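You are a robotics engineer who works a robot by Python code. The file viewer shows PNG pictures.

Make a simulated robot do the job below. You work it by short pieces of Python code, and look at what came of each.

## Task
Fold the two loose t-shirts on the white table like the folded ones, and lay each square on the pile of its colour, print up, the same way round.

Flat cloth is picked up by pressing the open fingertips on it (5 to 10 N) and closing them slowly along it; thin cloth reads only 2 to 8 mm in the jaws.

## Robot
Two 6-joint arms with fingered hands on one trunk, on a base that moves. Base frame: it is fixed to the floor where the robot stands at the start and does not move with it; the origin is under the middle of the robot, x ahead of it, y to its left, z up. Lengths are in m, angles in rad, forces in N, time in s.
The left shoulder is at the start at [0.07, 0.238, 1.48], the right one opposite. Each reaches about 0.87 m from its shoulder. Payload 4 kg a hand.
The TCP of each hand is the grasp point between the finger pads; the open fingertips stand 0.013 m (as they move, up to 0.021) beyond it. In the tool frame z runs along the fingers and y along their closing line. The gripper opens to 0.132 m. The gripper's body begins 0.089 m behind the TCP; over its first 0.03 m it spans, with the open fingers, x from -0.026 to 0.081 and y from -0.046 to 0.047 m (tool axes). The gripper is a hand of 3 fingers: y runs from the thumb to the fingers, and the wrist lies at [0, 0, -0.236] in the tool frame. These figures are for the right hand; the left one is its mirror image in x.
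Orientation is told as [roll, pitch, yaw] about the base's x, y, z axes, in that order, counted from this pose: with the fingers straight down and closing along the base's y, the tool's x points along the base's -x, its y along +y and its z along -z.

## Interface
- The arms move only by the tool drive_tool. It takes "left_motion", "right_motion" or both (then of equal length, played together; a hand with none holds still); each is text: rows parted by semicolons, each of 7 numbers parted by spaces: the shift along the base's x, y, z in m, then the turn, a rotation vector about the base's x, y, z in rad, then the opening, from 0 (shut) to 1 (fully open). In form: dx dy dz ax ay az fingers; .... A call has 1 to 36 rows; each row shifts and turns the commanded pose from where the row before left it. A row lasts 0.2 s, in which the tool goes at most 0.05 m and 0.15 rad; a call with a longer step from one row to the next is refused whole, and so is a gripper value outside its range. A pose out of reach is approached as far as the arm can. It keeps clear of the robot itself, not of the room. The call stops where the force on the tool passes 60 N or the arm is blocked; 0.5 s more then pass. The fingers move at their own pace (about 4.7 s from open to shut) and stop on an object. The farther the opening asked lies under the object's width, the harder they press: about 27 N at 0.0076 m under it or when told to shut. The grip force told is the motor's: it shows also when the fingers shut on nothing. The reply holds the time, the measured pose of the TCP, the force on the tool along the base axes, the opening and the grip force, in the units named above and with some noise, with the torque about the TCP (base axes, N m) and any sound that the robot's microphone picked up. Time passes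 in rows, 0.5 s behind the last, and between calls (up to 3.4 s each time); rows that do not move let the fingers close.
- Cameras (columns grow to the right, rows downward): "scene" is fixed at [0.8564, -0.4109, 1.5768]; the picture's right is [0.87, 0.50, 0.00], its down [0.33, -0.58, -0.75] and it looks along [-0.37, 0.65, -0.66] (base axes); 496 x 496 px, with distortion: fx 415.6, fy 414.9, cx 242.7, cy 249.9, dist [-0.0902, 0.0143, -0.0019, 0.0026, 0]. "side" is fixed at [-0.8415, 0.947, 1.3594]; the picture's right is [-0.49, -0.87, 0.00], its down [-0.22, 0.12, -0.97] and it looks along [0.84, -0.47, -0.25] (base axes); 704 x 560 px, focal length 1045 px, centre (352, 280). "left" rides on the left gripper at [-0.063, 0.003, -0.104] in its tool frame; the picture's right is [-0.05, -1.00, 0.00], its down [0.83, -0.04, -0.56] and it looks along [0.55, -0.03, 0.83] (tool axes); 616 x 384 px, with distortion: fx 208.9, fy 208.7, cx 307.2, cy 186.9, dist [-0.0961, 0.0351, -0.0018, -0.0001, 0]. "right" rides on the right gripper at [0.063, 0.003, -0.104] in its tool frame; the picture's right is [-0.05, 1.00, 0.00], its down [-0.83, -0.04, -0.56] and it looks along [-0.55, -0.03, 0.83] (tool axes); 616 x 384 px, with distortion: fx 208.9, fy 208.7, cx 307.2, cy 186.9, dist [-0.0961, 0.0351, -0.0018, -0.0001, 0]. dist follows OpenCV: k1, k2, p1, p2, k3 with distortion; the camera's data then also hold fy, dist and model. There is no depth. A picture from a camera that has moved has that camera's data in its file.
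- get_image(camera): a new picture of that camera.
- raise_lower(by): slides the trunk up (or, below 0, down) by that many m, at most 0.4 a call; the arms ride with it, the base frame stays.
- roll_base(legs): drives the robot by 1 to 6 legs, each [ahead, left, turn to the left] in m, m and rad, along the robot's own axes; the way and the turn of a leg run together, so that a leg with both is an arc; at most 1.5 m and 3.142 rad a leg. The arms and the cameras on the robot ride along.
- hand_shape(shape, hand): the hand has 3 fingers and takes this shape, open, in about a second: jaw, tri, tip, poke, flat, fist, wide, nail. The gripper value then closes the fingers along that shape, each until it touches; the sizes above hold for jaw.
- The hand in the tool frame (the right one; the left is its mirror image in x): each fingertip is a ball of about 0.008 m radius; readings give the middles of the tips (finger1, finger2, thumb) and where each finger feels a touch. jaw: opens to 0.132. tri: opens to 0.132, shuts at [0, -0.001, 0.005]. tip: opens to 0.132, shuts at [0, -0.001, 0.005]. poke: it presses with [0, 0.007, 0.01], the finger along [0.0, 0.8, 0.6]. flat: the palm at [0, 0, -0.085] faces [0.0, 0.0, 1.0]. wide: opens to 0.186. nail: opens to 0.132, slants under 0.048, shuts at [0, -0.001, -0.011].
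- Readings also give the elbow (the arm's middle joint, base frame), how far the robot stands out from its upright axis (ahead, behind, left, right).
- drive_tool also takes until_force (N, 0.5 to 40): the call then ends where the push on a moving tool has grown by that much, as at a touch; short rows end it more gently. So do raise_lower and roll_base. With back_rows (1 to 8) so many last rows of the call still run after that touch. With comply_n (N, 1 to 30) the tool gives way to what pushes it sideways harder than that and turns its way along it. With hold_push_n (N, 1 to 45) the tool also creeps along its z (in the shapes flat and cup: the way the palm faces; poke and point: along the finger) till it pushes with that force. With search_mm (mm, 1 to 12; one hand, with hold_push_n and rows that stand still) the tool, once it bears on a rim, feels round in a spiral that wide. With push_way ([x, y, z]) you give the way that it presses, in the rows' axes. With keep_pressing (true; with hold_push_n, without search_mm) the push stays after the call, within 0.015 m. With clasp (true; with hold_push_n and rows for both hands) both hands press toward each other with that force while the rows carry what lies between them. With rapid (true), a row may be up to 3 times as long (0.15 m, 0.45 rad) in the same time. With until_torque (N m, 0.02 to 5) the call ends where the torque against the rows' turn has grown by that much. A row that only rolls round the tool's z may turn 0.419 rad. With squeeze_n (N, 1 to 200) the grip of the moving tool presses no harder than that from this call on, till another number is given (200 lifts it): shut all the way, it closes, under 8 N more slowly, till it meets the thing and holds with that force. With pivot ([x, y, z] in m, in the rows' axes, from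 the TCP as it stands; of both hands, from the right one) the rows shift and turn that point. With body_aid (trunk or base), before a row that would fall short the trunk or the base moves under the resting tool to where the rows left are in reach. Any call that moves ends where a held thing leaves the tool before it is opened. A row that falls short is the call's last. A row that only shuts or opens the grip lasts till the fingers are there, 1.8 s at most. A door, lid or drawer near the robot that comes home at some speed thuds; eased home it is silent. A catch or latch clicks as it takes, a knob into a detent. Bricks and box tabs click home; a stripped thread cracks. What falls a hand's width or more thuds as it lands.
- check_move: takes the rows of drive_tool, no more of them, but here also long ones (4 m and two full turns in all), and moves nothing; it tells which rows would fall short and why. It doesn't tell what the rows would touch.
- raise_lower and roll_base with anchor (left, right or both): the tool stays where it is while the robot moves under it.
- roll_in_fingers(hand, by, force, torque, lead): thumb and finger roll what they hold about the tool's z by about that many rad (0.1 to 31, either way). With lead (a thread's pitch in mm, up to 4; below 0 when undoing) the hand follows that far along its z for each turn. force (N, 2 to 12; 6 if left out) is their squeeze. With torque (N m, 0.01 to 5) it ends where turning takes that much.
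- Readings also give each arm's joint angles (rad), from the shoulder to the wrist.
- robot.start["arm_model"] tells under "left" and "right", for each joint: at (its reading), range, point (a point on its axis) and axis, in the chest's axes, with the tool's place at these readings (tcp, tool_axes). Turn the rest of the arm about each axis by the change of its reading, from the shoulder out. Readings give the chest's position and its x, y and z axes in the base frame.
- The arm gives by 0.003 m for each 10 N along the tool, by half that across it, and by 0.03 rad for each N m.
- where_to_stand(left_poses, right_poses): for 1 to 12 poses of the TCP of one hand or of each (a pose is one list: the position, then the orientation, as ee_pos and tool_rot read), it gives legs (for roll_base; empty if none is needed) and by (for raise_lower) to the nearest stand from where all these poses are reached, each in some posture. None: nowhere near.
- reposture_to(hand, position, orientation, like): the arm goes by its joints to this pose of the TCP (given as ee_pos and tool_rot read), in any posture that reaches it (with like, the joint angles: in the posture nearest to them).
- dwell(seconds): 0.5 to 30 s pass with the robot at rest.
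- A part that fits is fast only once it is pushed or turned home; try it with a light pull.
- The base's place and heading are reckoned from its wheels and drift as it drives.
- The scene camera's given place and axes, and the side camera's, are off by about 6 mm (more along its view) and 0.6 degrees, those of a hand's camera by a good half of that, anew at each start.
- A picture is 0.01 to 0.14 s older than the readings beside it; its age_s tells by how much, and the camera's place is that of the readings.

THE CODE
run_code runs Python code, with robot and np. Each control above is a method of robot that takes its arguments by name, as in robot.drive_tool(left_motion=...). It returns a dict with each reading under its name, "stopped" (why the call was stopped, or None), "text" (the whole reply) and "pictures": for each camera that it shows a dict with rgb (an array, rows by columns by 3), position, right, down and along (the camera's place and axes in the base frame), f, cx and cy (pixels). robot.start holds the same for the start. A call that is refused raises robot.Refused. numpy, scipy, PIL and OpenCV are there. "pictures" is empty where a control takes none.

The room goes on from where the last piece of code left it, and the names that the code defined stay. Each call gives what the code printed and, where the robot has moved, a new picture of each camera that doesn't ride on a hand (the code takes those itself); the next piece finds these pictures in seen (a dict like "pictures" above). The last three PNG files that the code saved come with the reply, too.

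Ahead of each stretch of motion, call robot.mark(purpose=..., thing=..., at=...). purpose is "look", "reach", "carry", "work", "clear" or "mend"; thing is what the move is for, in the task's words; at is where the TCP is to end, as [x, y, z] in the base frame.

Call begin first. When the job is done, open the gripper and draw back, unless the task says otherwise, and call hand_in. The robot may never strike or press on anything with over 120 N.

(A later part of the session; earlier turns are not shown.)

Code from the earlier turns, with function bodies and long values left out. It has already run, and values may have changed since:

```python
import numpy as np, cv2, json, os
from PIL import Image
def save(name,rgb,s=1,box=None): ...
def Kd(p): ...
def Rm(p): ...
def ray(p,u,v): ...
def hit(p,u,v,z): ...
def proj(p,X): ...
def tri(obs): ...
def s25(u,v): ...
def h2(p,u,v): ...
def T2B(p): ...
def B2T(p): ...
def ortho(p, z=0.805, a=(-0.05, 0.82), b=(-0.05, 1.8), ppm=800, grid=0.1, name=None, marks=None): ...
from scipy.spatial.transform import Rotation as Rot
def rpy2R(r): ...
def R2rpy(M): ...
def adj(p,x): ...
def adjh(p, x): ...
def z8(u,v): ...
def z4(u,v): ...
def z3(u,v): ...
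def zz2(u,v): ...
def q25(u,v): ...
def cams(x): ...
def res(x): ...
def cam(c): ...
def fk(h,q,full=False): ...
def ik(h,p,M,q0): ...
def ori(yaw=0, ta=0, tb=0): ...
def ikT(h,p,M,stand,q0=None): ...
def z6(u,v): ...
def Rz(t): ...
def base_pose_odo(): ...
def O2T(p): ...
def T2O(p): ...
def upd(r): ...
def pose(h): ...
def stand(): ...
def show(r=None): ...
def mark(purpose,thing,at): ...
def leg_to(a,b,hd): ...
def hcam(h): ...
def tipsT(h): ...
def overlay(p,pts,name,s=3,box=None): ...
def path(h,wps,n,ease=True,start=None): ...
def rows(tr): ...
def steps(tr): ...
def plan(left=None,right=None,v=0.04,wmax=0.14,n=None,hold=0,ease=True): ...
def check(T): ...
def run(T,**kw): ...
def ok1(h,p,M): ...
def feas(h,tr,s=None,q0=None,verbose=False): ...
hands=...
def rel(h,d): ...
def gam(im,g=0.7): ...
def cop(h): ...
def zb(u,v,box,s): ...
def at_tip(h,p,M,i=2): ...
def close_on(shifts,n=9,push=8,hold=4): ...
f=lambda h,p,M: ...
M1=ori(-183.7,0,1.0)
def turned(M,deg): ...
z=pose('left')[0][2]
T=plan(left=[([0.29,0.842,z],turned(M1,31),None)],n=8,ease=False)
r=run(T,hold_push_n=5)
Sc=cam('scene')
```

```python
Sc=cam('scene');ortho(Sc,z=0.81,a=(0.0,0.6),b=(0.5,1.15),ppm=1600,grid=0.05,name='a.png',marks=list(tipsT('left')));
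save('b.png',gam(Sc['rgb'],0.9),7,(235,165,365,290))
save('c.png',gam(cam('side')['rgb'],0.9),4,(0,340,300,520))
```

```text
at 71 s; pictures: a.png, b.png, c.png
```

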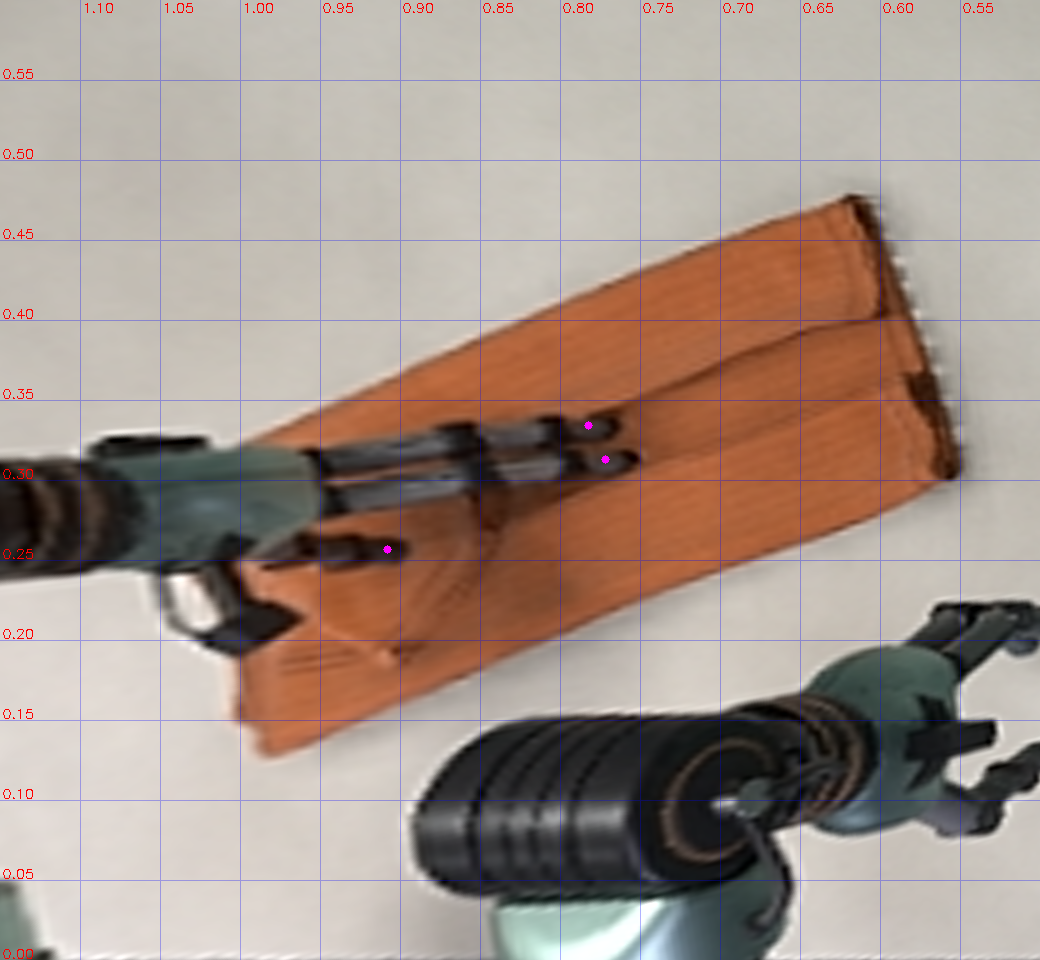

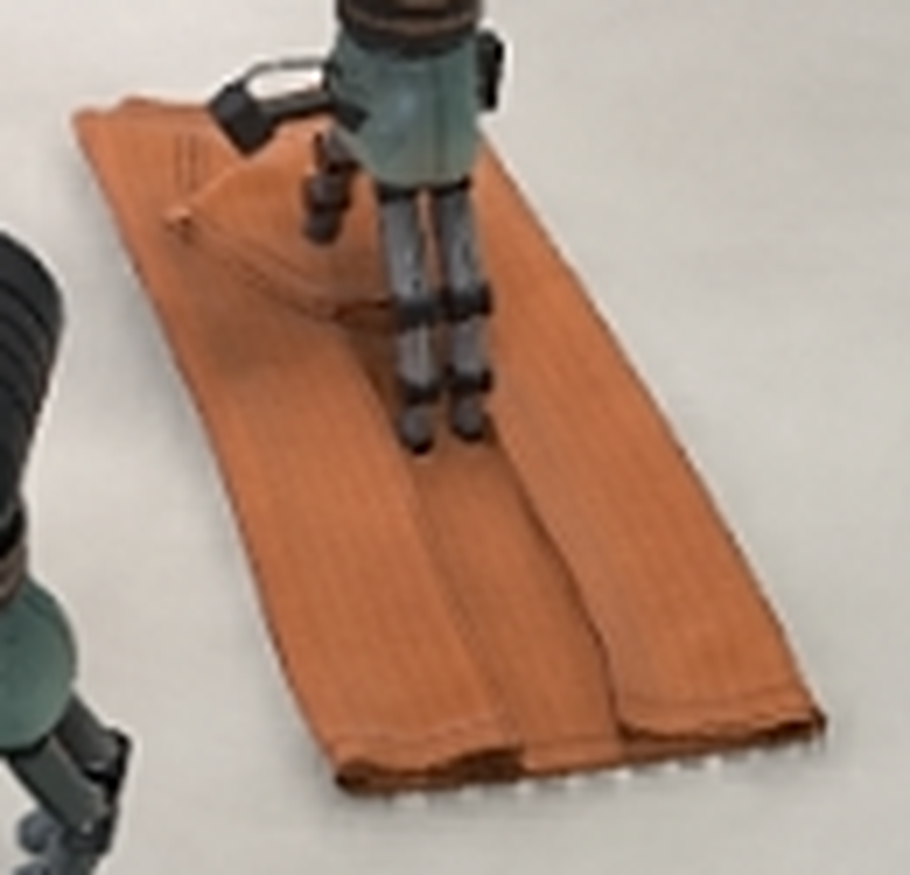

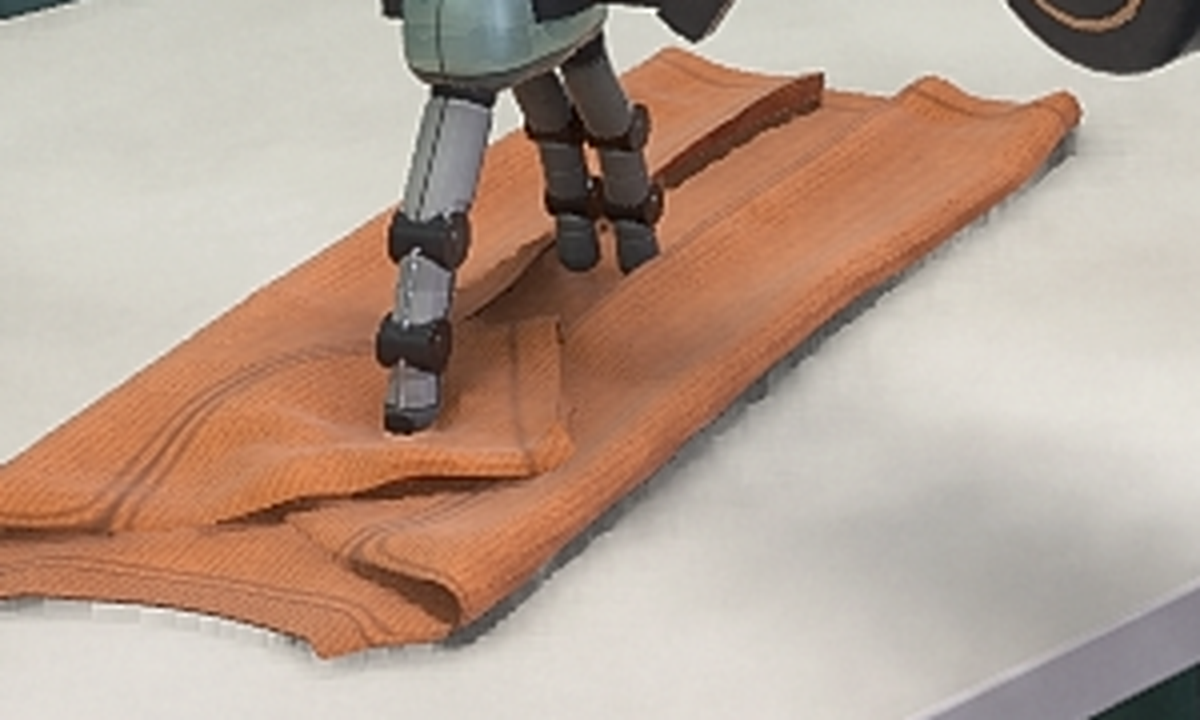

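```python
M1=ori(-183.7,0,1.3)
z=pose('left')[0][2]
T=plan(left=[([0.25,0.845,z],turned(M1,68),None,1),([0.205,0.848,z],turned(M1,97),None,0.8),([0.18,0.848,z],turned(M1,97),None,0.25)],n=20,ease=False)
feas('left',T['left']);r=check(T)
if 'fall short' not in r['text']:
    r=run(T,hold_push_n=5);cop('left')
    Sc=cam('scene');ortho(Sc,z=0.81,a=(-0.1,0.55),b=(0.6,1.1),ppm=1600,grid=0.05,name='a.png',marks=list(tipsT('left')));hands(s=1.5)
```

```text
left max err 0.000  body margin 0.065  wrist margin 0.24  elbow min 1.65  elbow z min 1.03
20 rows: every row is in reach
left fingertips at the last pose, as now bent (base frame): [[0.425, 0.543, 0.807], [0.416, 0.565, 0.807], [0.284, 0.495, 0.811]]
left [0.179 0.848 0.816] rpy [ -1.  -1. -86.] w 0.132 gf 0.0 F [ 1.359 -0.059  4.1  ]
right [0.178 0.464 0.857] rpy [ -3.  11. -90.] w 0.0492 gf 0.0 F [-0.437  0.262  0.2  ]
stand [-0.144  0.629  0.167  1.35 ] t 76.0
left centre of pressure (da,db) [-0.025  0.001]
at 76 s; pictures: scene, side, a.png, h.png
```

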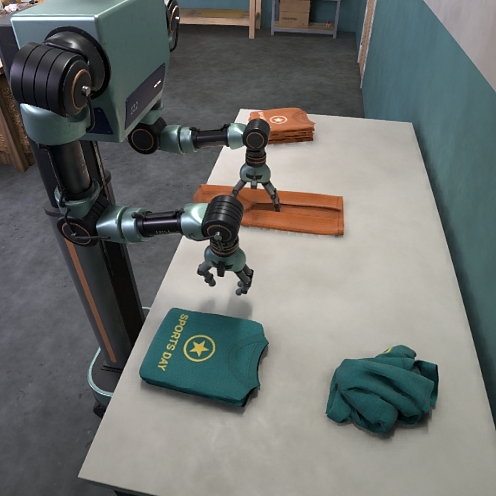

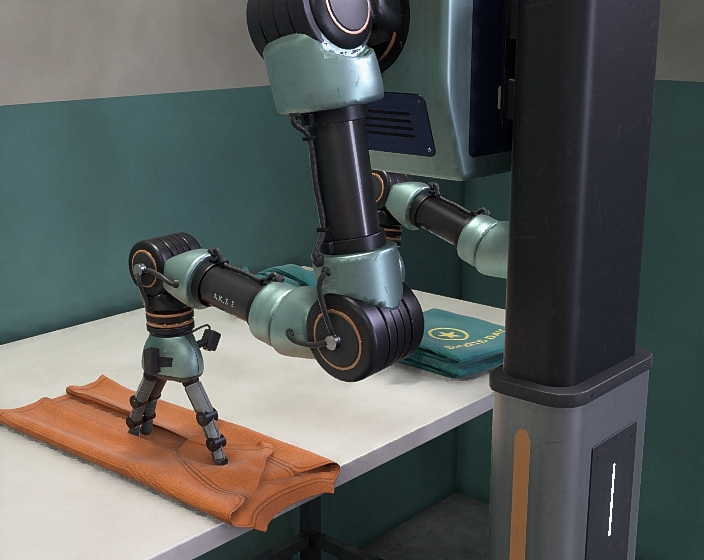

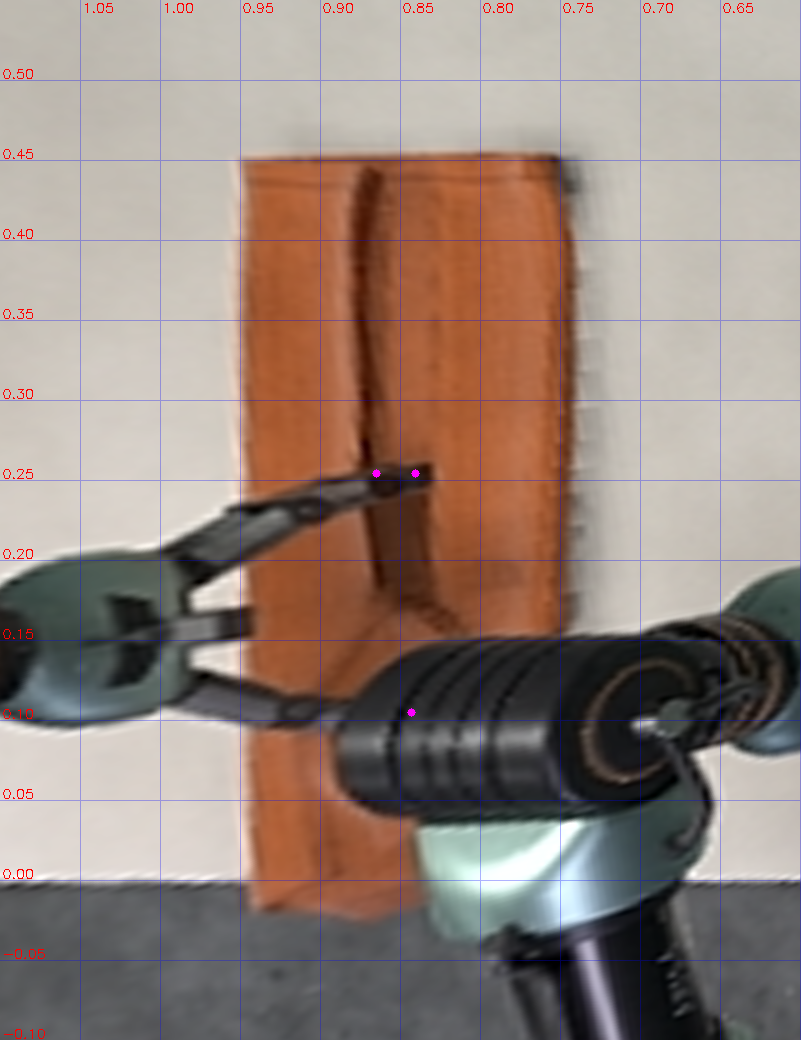

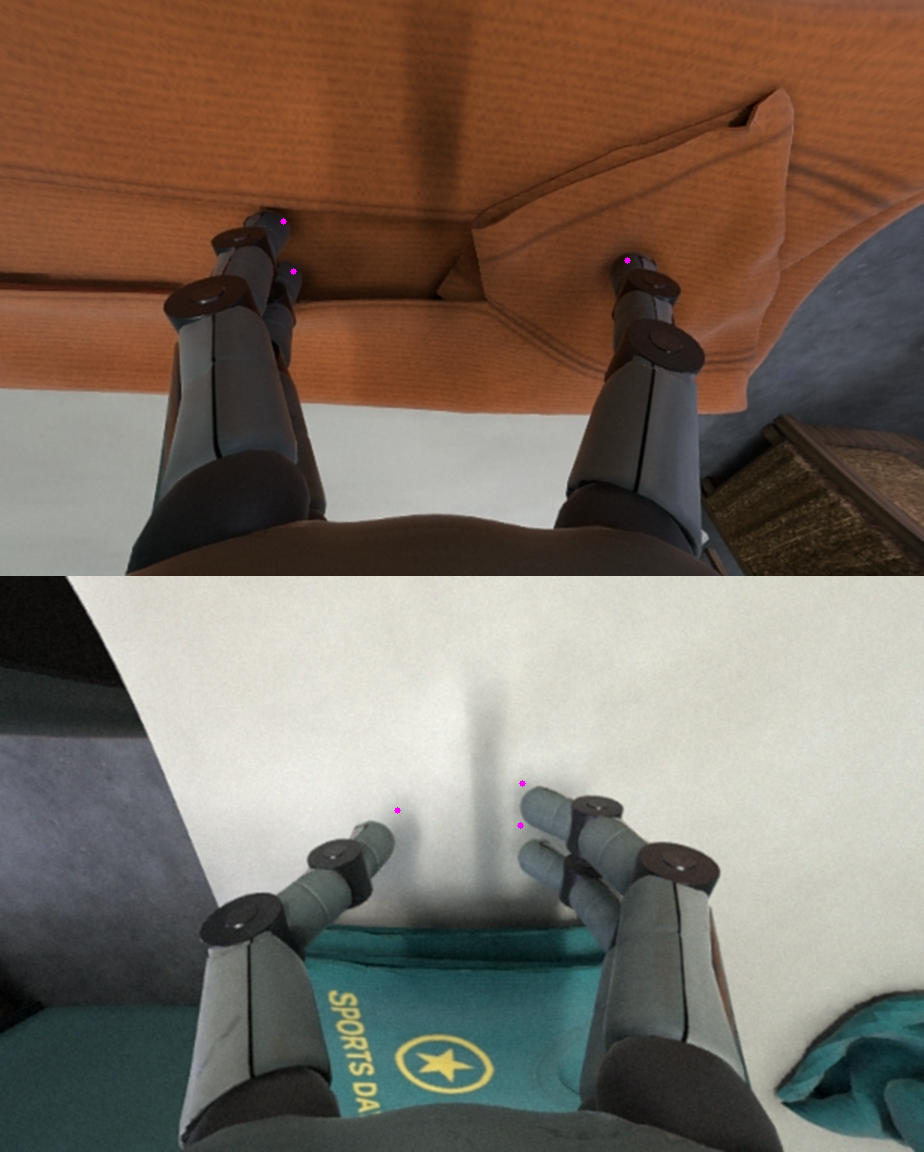

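```python
Dc=cam('side');Sc=cam('scene');Lc=hcam('left')
save('c.png',gam(Dc['rgb'],0.9),8,(200,430,360,550))
save('b.png',gam(Sc['rgb'],0.9),10,(180,170,270,240))
ortho(Lc,z=0.80,a=(-0.08,0.3),b=(0.7,1.0),ppm=2400,grid=0.05,name='a.png');
```

```text
at 76 s; pictures: c.png, b.png, a.png
```

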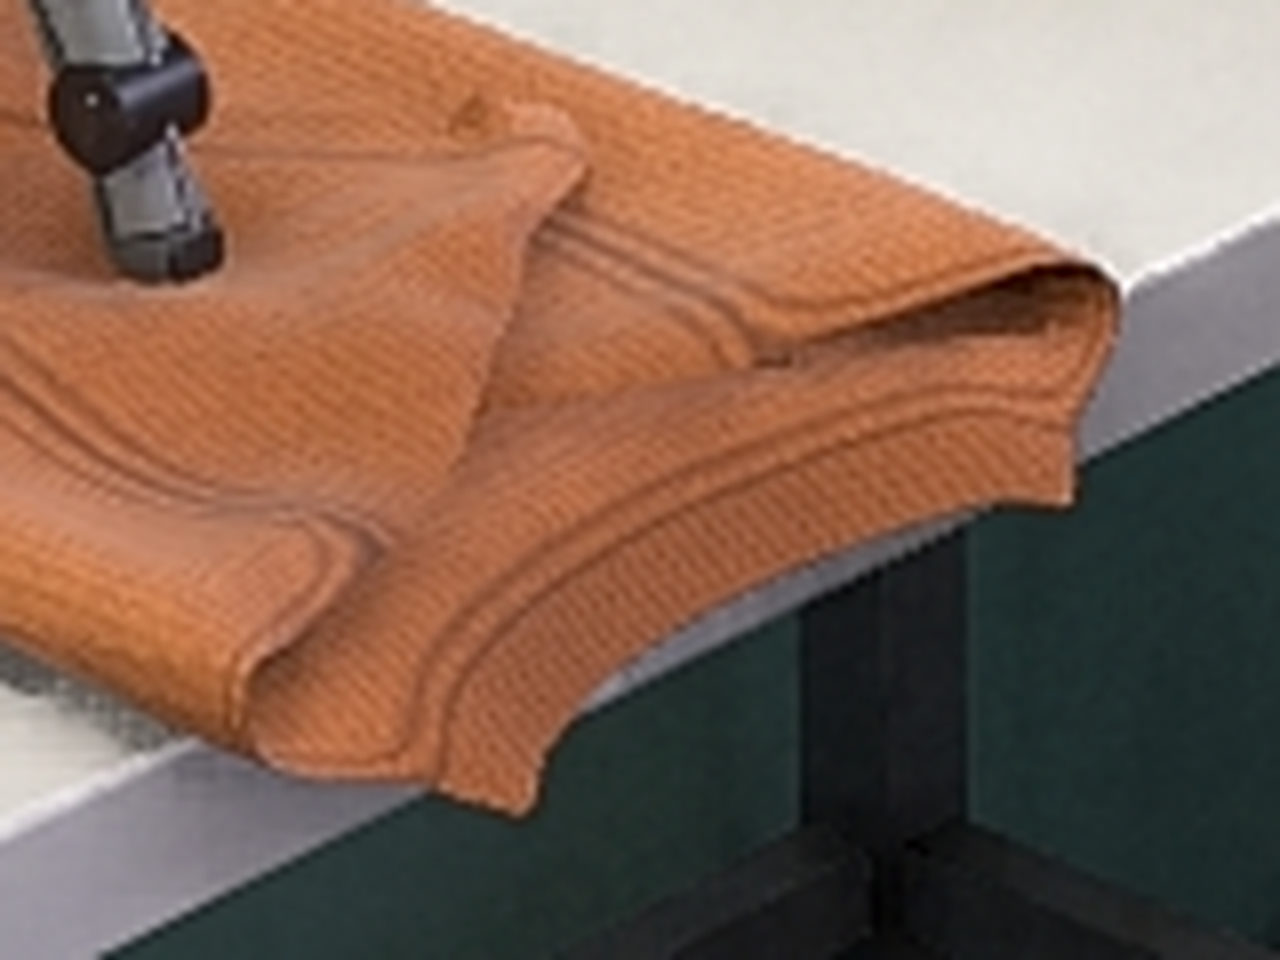

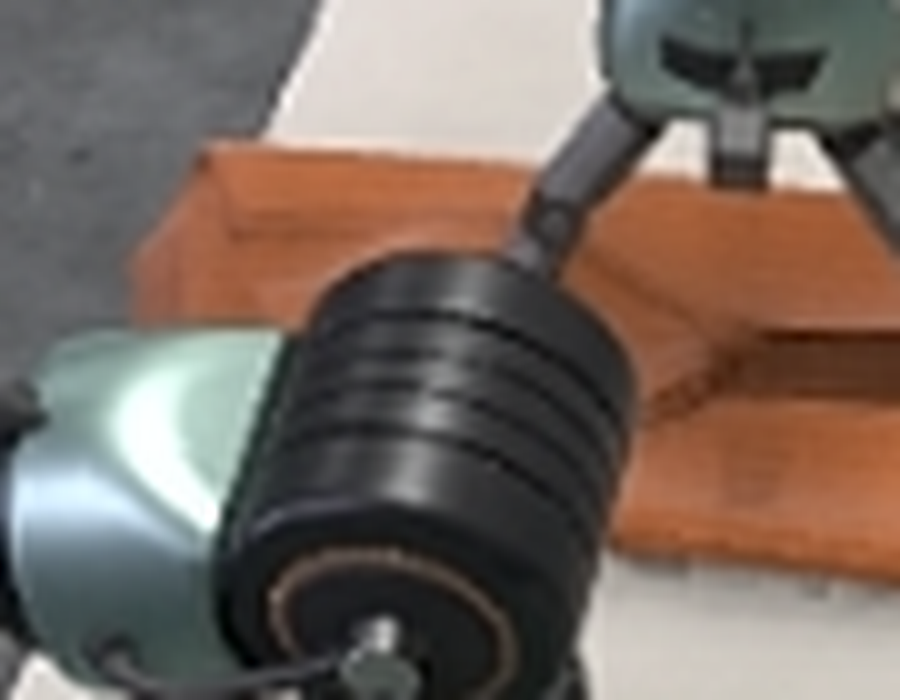

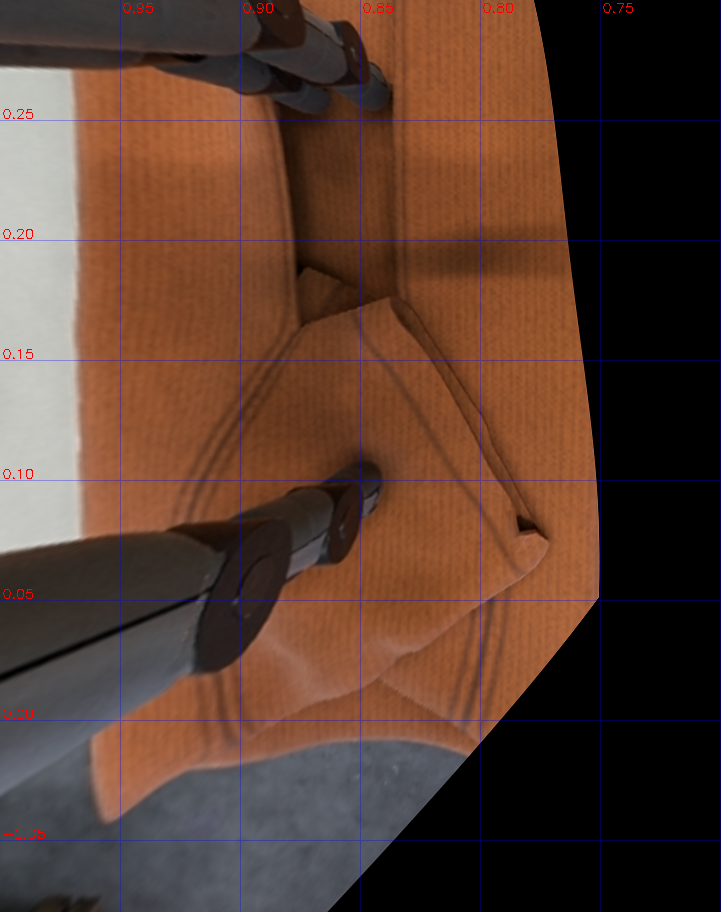

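```python
z=pose('left')[0][2]
T=plan(left=[([0.157,0.848,z],turned(M1,95),None)],n=4,ease=False)
r=run(T,hold_push_n=5);cop('left')
Dc=cam('side');Sc=cam('scene')
save('c.png',gam(Dc['rgb'],0.9),7,(200,430,380,560))
save('b.png',gam(Sc['rgb'],0.9),10,(180,170,270,240))
```

```text
left [0.158 0.848 0.816] rpy [ -1.  -0. -89.] w 0.1317 gf 0.0 F [ 1.386 -0.281  6.4  ]
right [0.178 0.464 0.857] rpy [ -3.  11. -90.] w 0.0492 gf 0.1 F [-0.283  0.101  0.   ]
stand [-0.144  0.629  0.167  1.35 ] t 77.3
left centre of pressure (da,db) [0.009 0.003]
at 78 s; pictures: scene, side, c.png, b.png
```

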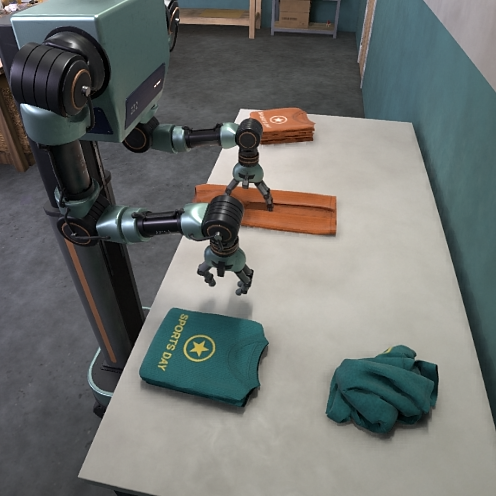

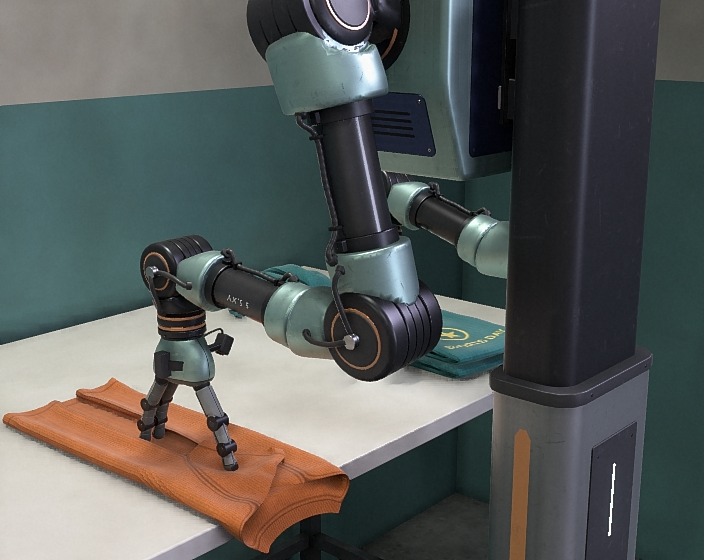

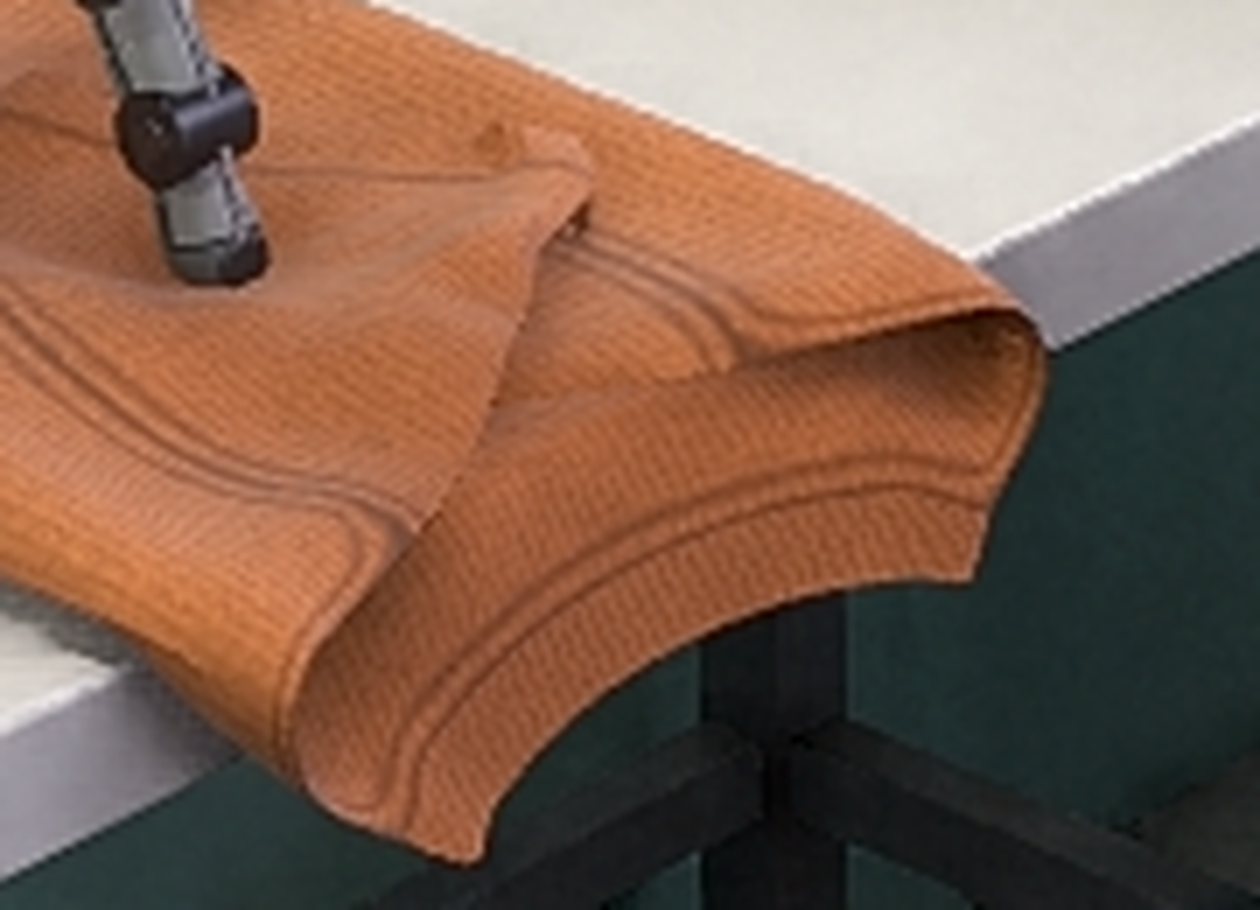

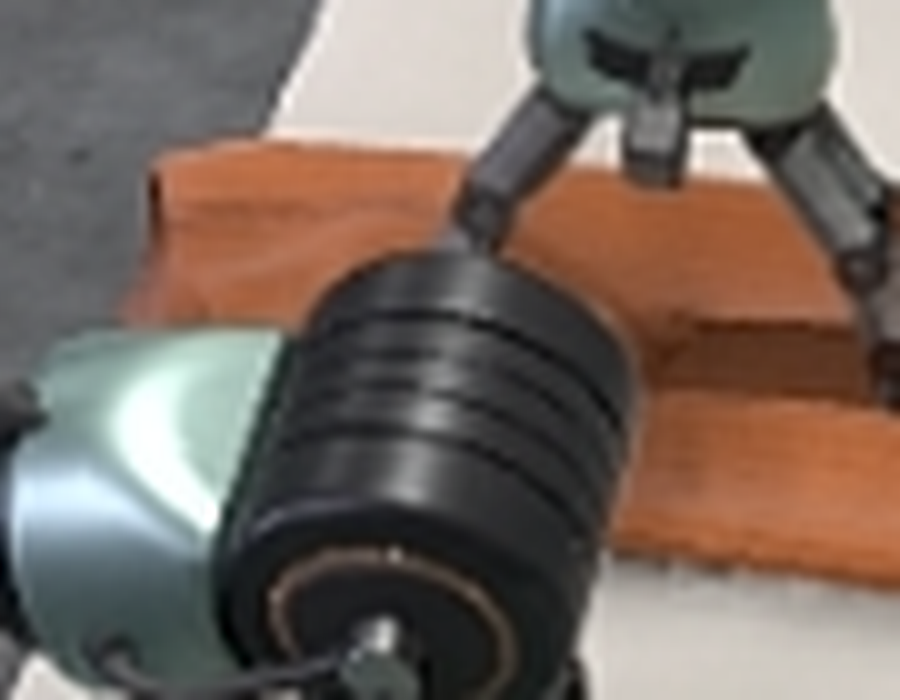

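```python
def od(yaw_close,ta,tb):
    # fingers along the direction given by leans ta, tb (deg); closing line kept in the upright plane of heading yaw_close
    z=np.array([np.tan(np.radians(ta)),np.tan(np.radians(tb)),-1.]);z/=np.linalg.norm(z)
    n=Rz(np.radians(yaw_close))@np.array([0,1.,0]);y=np.cross(z,n);y/=np.linalg.norm(y)
    if y@(Rz(np.radians(yaw_close))@np.array([1.,0,0]))<0: y=-y
    return np.stack([np.cross(y,z),y,z],1)
def op(pitch,lean,yaw=0):
    # closing line along the heading, pitched forward by pitch; the hand leant about its closing line by lean (+ = tips to the left)
    return Rz(np.radians(yaw))@Rot.from_rotvec([0,-np.radians(pitch),0]).as_matrix()@Rot.from_rotvec([np.radians(lean),0,0]).as_matrix()@ori(-90)
mark('clear','orange t-shirt',[0.17,0.85,0.862])
r=run(plan(left=[([0.165,0.848,0.845],None,None,1),([0.19,0.848,0.865],ori(-90,0,-5),0.115,1)],n=4))
mark('reach','orange t-shirt',[0.40,0.92,0.818])
r=upd(robot.roll_base(legs=[leg_to(-0.15,0.848,0)]));show(r)
s=stand();b0=s[1]
q=feas('left',[([0.40,b0+.072,0.818],op(3,-20),0),([0.385,b0+.072,0.87],op(5,-22),0),([0.35,b0+.072,0.915],op(12,-27),0),([0.32,b0+.072,0.88],op(20,-31),0),([0.285,b0+.072,0.835],op(28,-35),0)],verbose=True)
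Sc=cam('scene');ortho(Sc,z=0.81,a=(-0.1,0.55),b=(0.6,1.1),ppm=1600,grid=0.05,name='a.png');
Lc=hcam('left');Rc=hcam('right');Dc=cam('side')
ortho(Dc,z=0.81,a=(-0.1,0.55),b=(0.6,1.1),ppm=1600,grid=0.05,name='b.png');
```

```text
left [0.189 0.849 0.863] rpy [ -0.  -5. -90.] w 0.1171 gf 3.7 F [-0.35  -0.088 -0.2  ]
right [0.178 0.464 0.857] rpy [ -3.  11. -90.] w 0.0492 gf 0.1 F [-0.216  0.289 -0.1  ]
stand [-0.144  0.629  0.167  1.35 ] t 78.9
left [0.184 1.069 0.863] rpy [ -0.  -5. -90.] w 0.1141 gf 0.0 F [-0.323 -0.31  -0.3  ]
right [0.171 0.684 0.857] rpy [ -3.  11. -91.] w 0.0492 gf 0.1 F [-0.067 -0.188  0.2  ]
stand [-0.154  0.849  0.052  1.35 ] t 81.1
left [0.4, np.float64(0.9205198969707463), 0.818] [ 0.439 -0.172  0.     1.098  0.191 -1.47   0.046] 0.0 0.022
left [0.385, np.float64(0.9205198969707463), 0.87] [ 0.351 -0.188  0.     1.38   0.204 -1.63   0.062] 0.0 -0.015
left [0.35, np.float64(0.9205198969707463), 0.915] [ 0.176 -0.193  0.     1.728  0.282 -1.693  0.028] 0.0 -0.035
left [0.32, np.float64(0.9205198969707463), 0.88] [-0.024 -0.157  0.     1.807  0.397 -1.472 -0.104] 0.0 -0.002
left [0.285, np.float64(0.9205198969707463), 0.835] [-0.205 -0.104  0.     1.786  0.574 -1.199 -0.308] 0.0 0.047
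left max err 0.000  body margin -0.035  wrist margin 0.31  elbow min 1.10  elbow z min 1.03
at 81 s; pictures: scene, side, a.png, b.png
```

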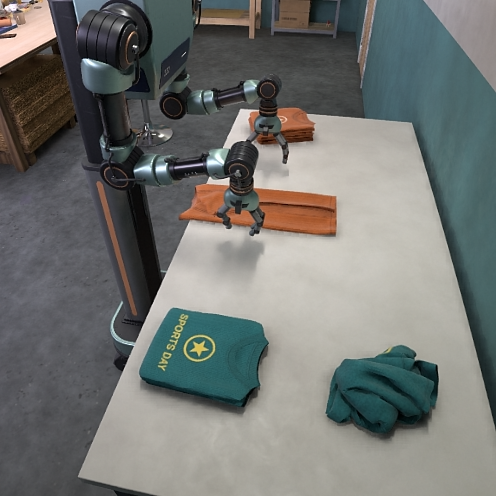

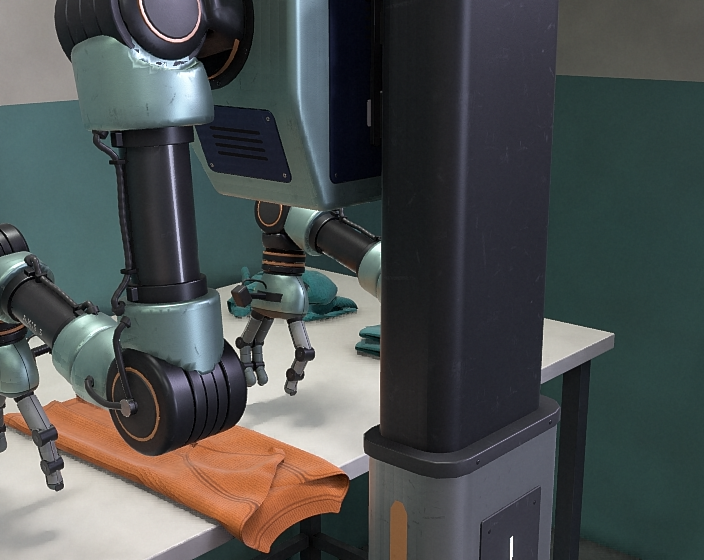

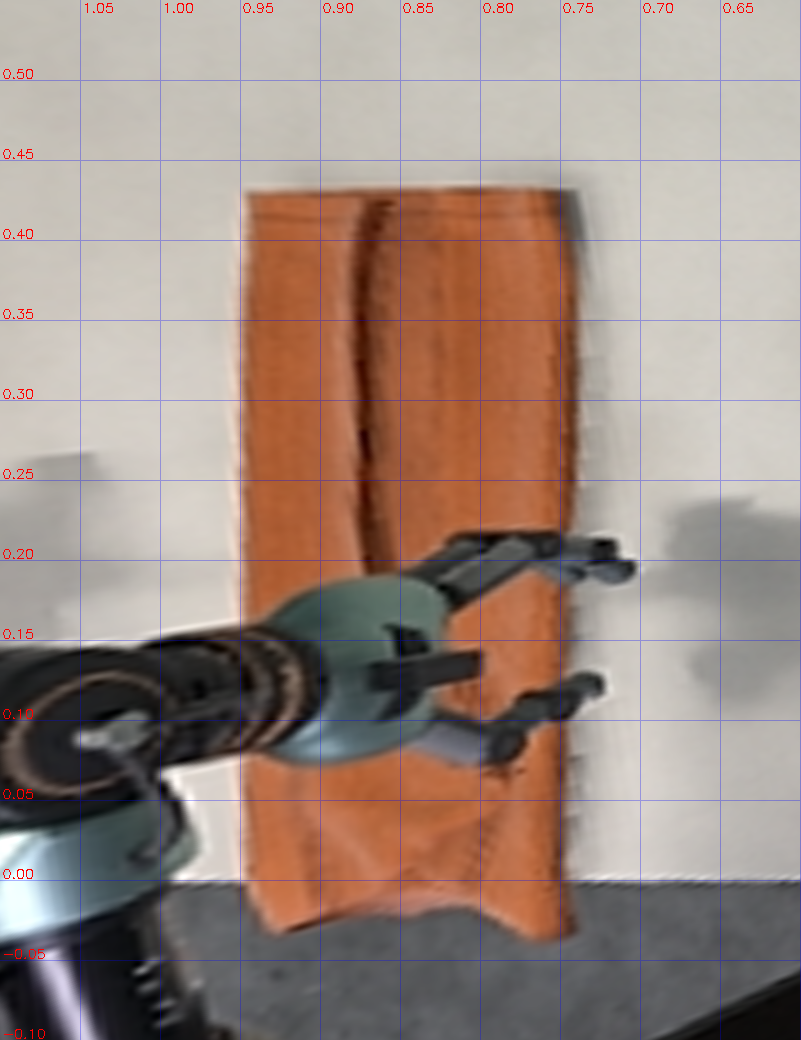

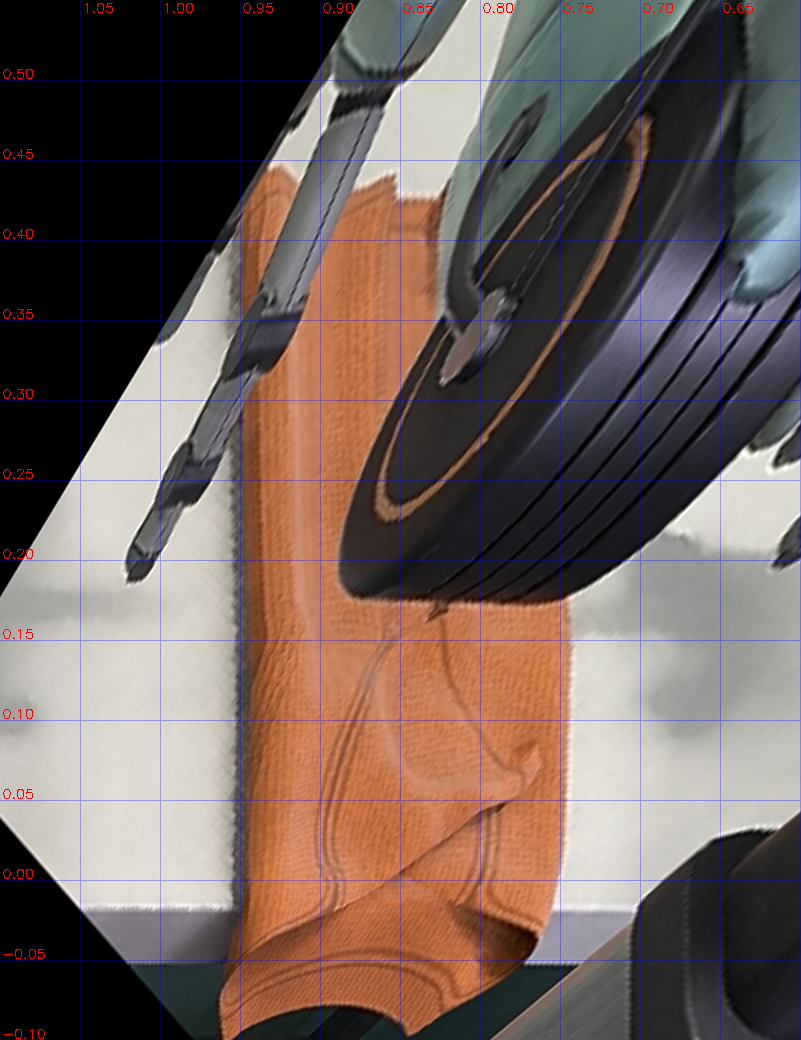

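```python
ML=op(3,-21);MR=op(3,21)
T=plan(left=[([0.30,0.99,0.868],op(3,-14),0.07,1),([0.385,0.927,0.852],ML,0.04,1),([0.397,0.921,0.84],ML,0.036,0.4)],right=[([0.29,0.725,0.866],op(3,17),0.04,1),([0.385,0.772,0.852],MR,0.036,1),([0.397,0.777,0.84],MR,0.036,0.4)],n=16)
for h in T: feas(h,T[h])
r=check(T)
if 'fall short' not in r['text']:
    r=run(T);hands(s=2,zl=0.808);print(tipsT('left'),tipsT('right'))
    def orth2(z,a,b,ppm=2000,name='o.png',marks=True):
        ims=[ortho(hcam(h),z=z,a=a,b=b,ppm=ppm,grid=0.05,marks=list(np.r_[tipsT('left'),tipsT('right')]) if marks else None) for h in('left','right')]
        Image.fromarray(np.hstack(ims)).save(name)
    orth2(0.808,(0.2,0.5),(0.7,1.0))
```

```text
left max err 0.000  body margin -0.012  wrist margin 0.12  elbow min 1.19  elbow z min 1.03
right max err 0.000  body margin -0.020  wrist margin 0.10  elbow min 1.19  elbow z min 1.03
16 rows: left hand would fall short: row 10, 11, 12, 14, 15 (row 10: the arm would meet the robot's body; short by 0.018 m and 0.017 rad; another posture of the arm reaches the last pose; with body_aid the robot looks for a place from which the rows are in reach)
right hand would fall short: row 9, 10, 11, 12, 13, 14, 15 (row 9: the arm would meet the robot's body; short by 0.01 m and 0.0 rad; another posture of the arm reaches the last pose; with body_aid the robot looks for a place from which the rows are in reach)
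left fingertips at the last pose, as now bent (base frame): [[0.6, 0.675, 0.843], [0.593, 0.696, 0.834], [0.473, 0.642, 0.833]]
right fingertips at the last pose, as now bent (base frame): [[0.61, 0.553, 0.841], [0.618, 0.532, 0.833], [0.551, 0.52, 0.834]]
at 81 s; pictures: scene, side
```

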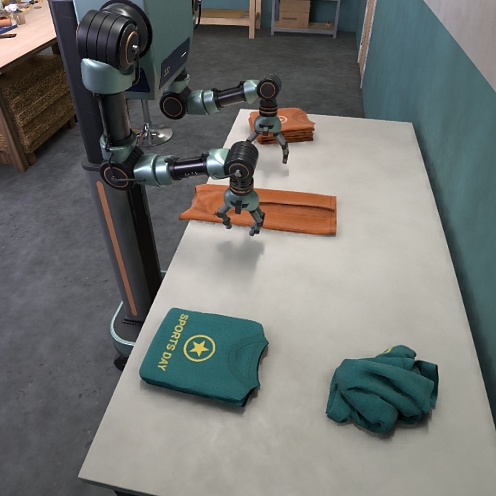

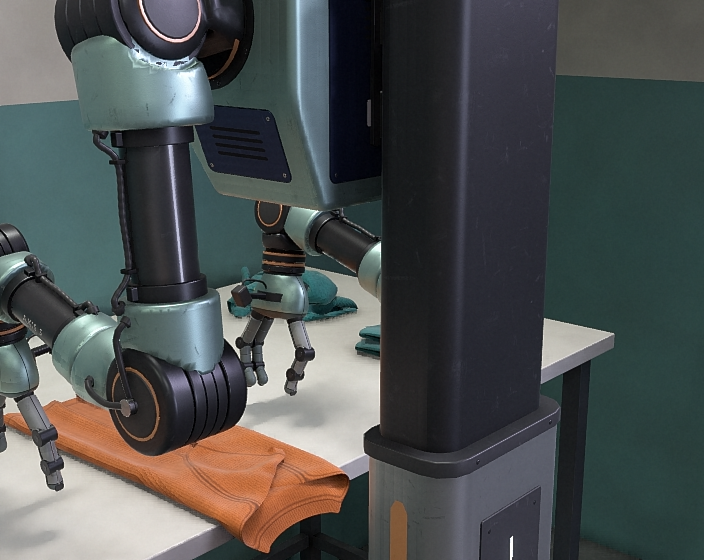

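```python
def chk2(pl,Ml,pr,Mr,n=6):
    T=plan(left=[(pl,Ml,0.036)] if pl is not None else None,right=[(pr,Mr,0.036)] if pr is not None else None,n=n,ease=False)
    t=robot.check_move(**{h+'_motion':rows(x) for h,x in T.items()})['text']
    return ' | '.join(l[:130] for l in t.split('\n') if 'fingertips' not in l)
for lean in(21,24,27,30):
    for d in (0.072,0.08):
        print(lean,d,'both',chk2([0.397,0.849+d,0.82],op(3,-lean),[0.397,0.849-d,0.82],op(3,lean)))
    print(lean,'left',chk2([0.397,0.921,0.82],op(3,-lean),None,None))
```

```text
21 0.072 both right hand would fall short: row 4, 5, 6 (row 4: the arm would meet the robot's body; short by 0.03 m and 0.017 rad; another postu
21 0.08 both every row is in reach
21 left every row is in reach
24 0.072 both every row is in reach
24 0.08 both every row is in reach
24 left every row is in reach
27 0.072 both every row is in reach
27 0.08 both every row is in reach
27 left every row is in reach
30 0.072 both every row is in reach
30 0.08 both every row is in reach
30 left every row is in reach
at 81 s; pictures: scene, side
```

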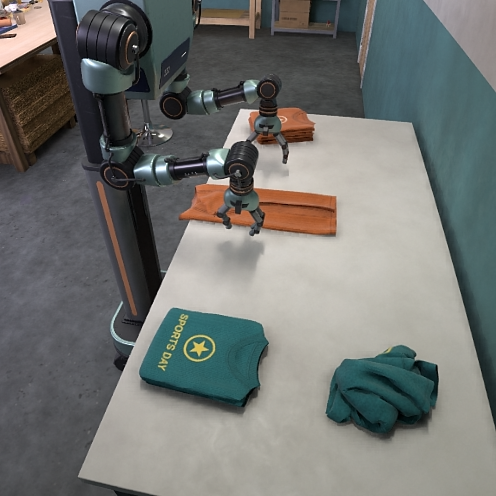

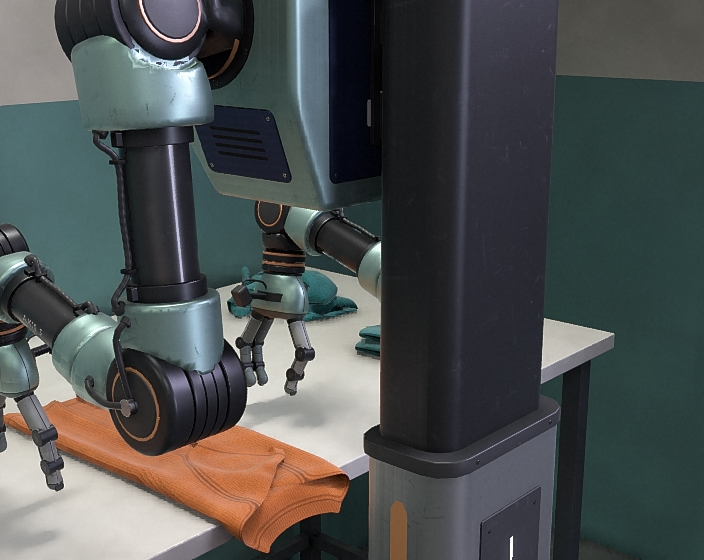

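```python
def orth2(z,a,b,ppm=2000,name='o.png',marks=True):
    ims=[ortho(hcam(h),z=z,a=a,b=b,ppm=ppm,grid=0.05,marks=list(np.r_[tipsT('left'),tipsT('right')]) if marks else None) for h in('left','right')]
    Image.fromarray(np.hstack(ims)).save(name)
ML=op(3.5,-24);MR=op(3.5,24)
T=plan(left=[([0.30,0.99,0.868],op(3,-17),0.07,1),([0.385,0.93,0.852],ML,0.04,1),([0.397,0.921,0.84],ML,0.036,0.4)],right=[([0.29,0.722,0.866],op(3,20),0.04,1),([0.385,0.769,0.852],MR,0.036,1),([0.397,0.777,0.84],MR,0.036,0.4)],n=16)
r=check(T)
if 'fall short' not in r['text']:
    r=run(T);hands(s=2,zl=0.808);print(tipsT('left'),tipsT('right'))
    orth2(0.808,(0.2,0.5),(0.7,1.0))
```

```text
16 rows: every row is in reach
left fingertips at the last pose, as now bent (base frame): [[0.6, 0.675, 0.844], [0.594, 0.696, 0.835], [0.473, 0.641, 0.832]]
right fingertips at the last pose, as now bent (base frame): [[0.61, 0.553, 0.842], [0.618, 0.533, 0.832], [0.551, 0.52, 0.834]]
left [0.397 0.92  0.84 ] rpy [  4. -24. -92.] w 0.037 gf 0.2 F [-0.403 -1.13  -0.8  ]
right [0.397 0.776 0.84 ] rpy [  4.  24. -88.] w 0.037 gf 0.1 F [-0.437  0.262  0.1  ]
stand [-0.154  0.849  0.052  1.35 ] t 84.7
[[0.422 0.906 0.842]
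 [0.423 0.929 0.832]
 [0.369 0.918 0.834]] [[0.423 0.789 0.841]
 [0.423 0.767 0.832]
 [0.371 0.777 0.834]]
at 85 s; pictures: scene, side, h.png, o.png
```

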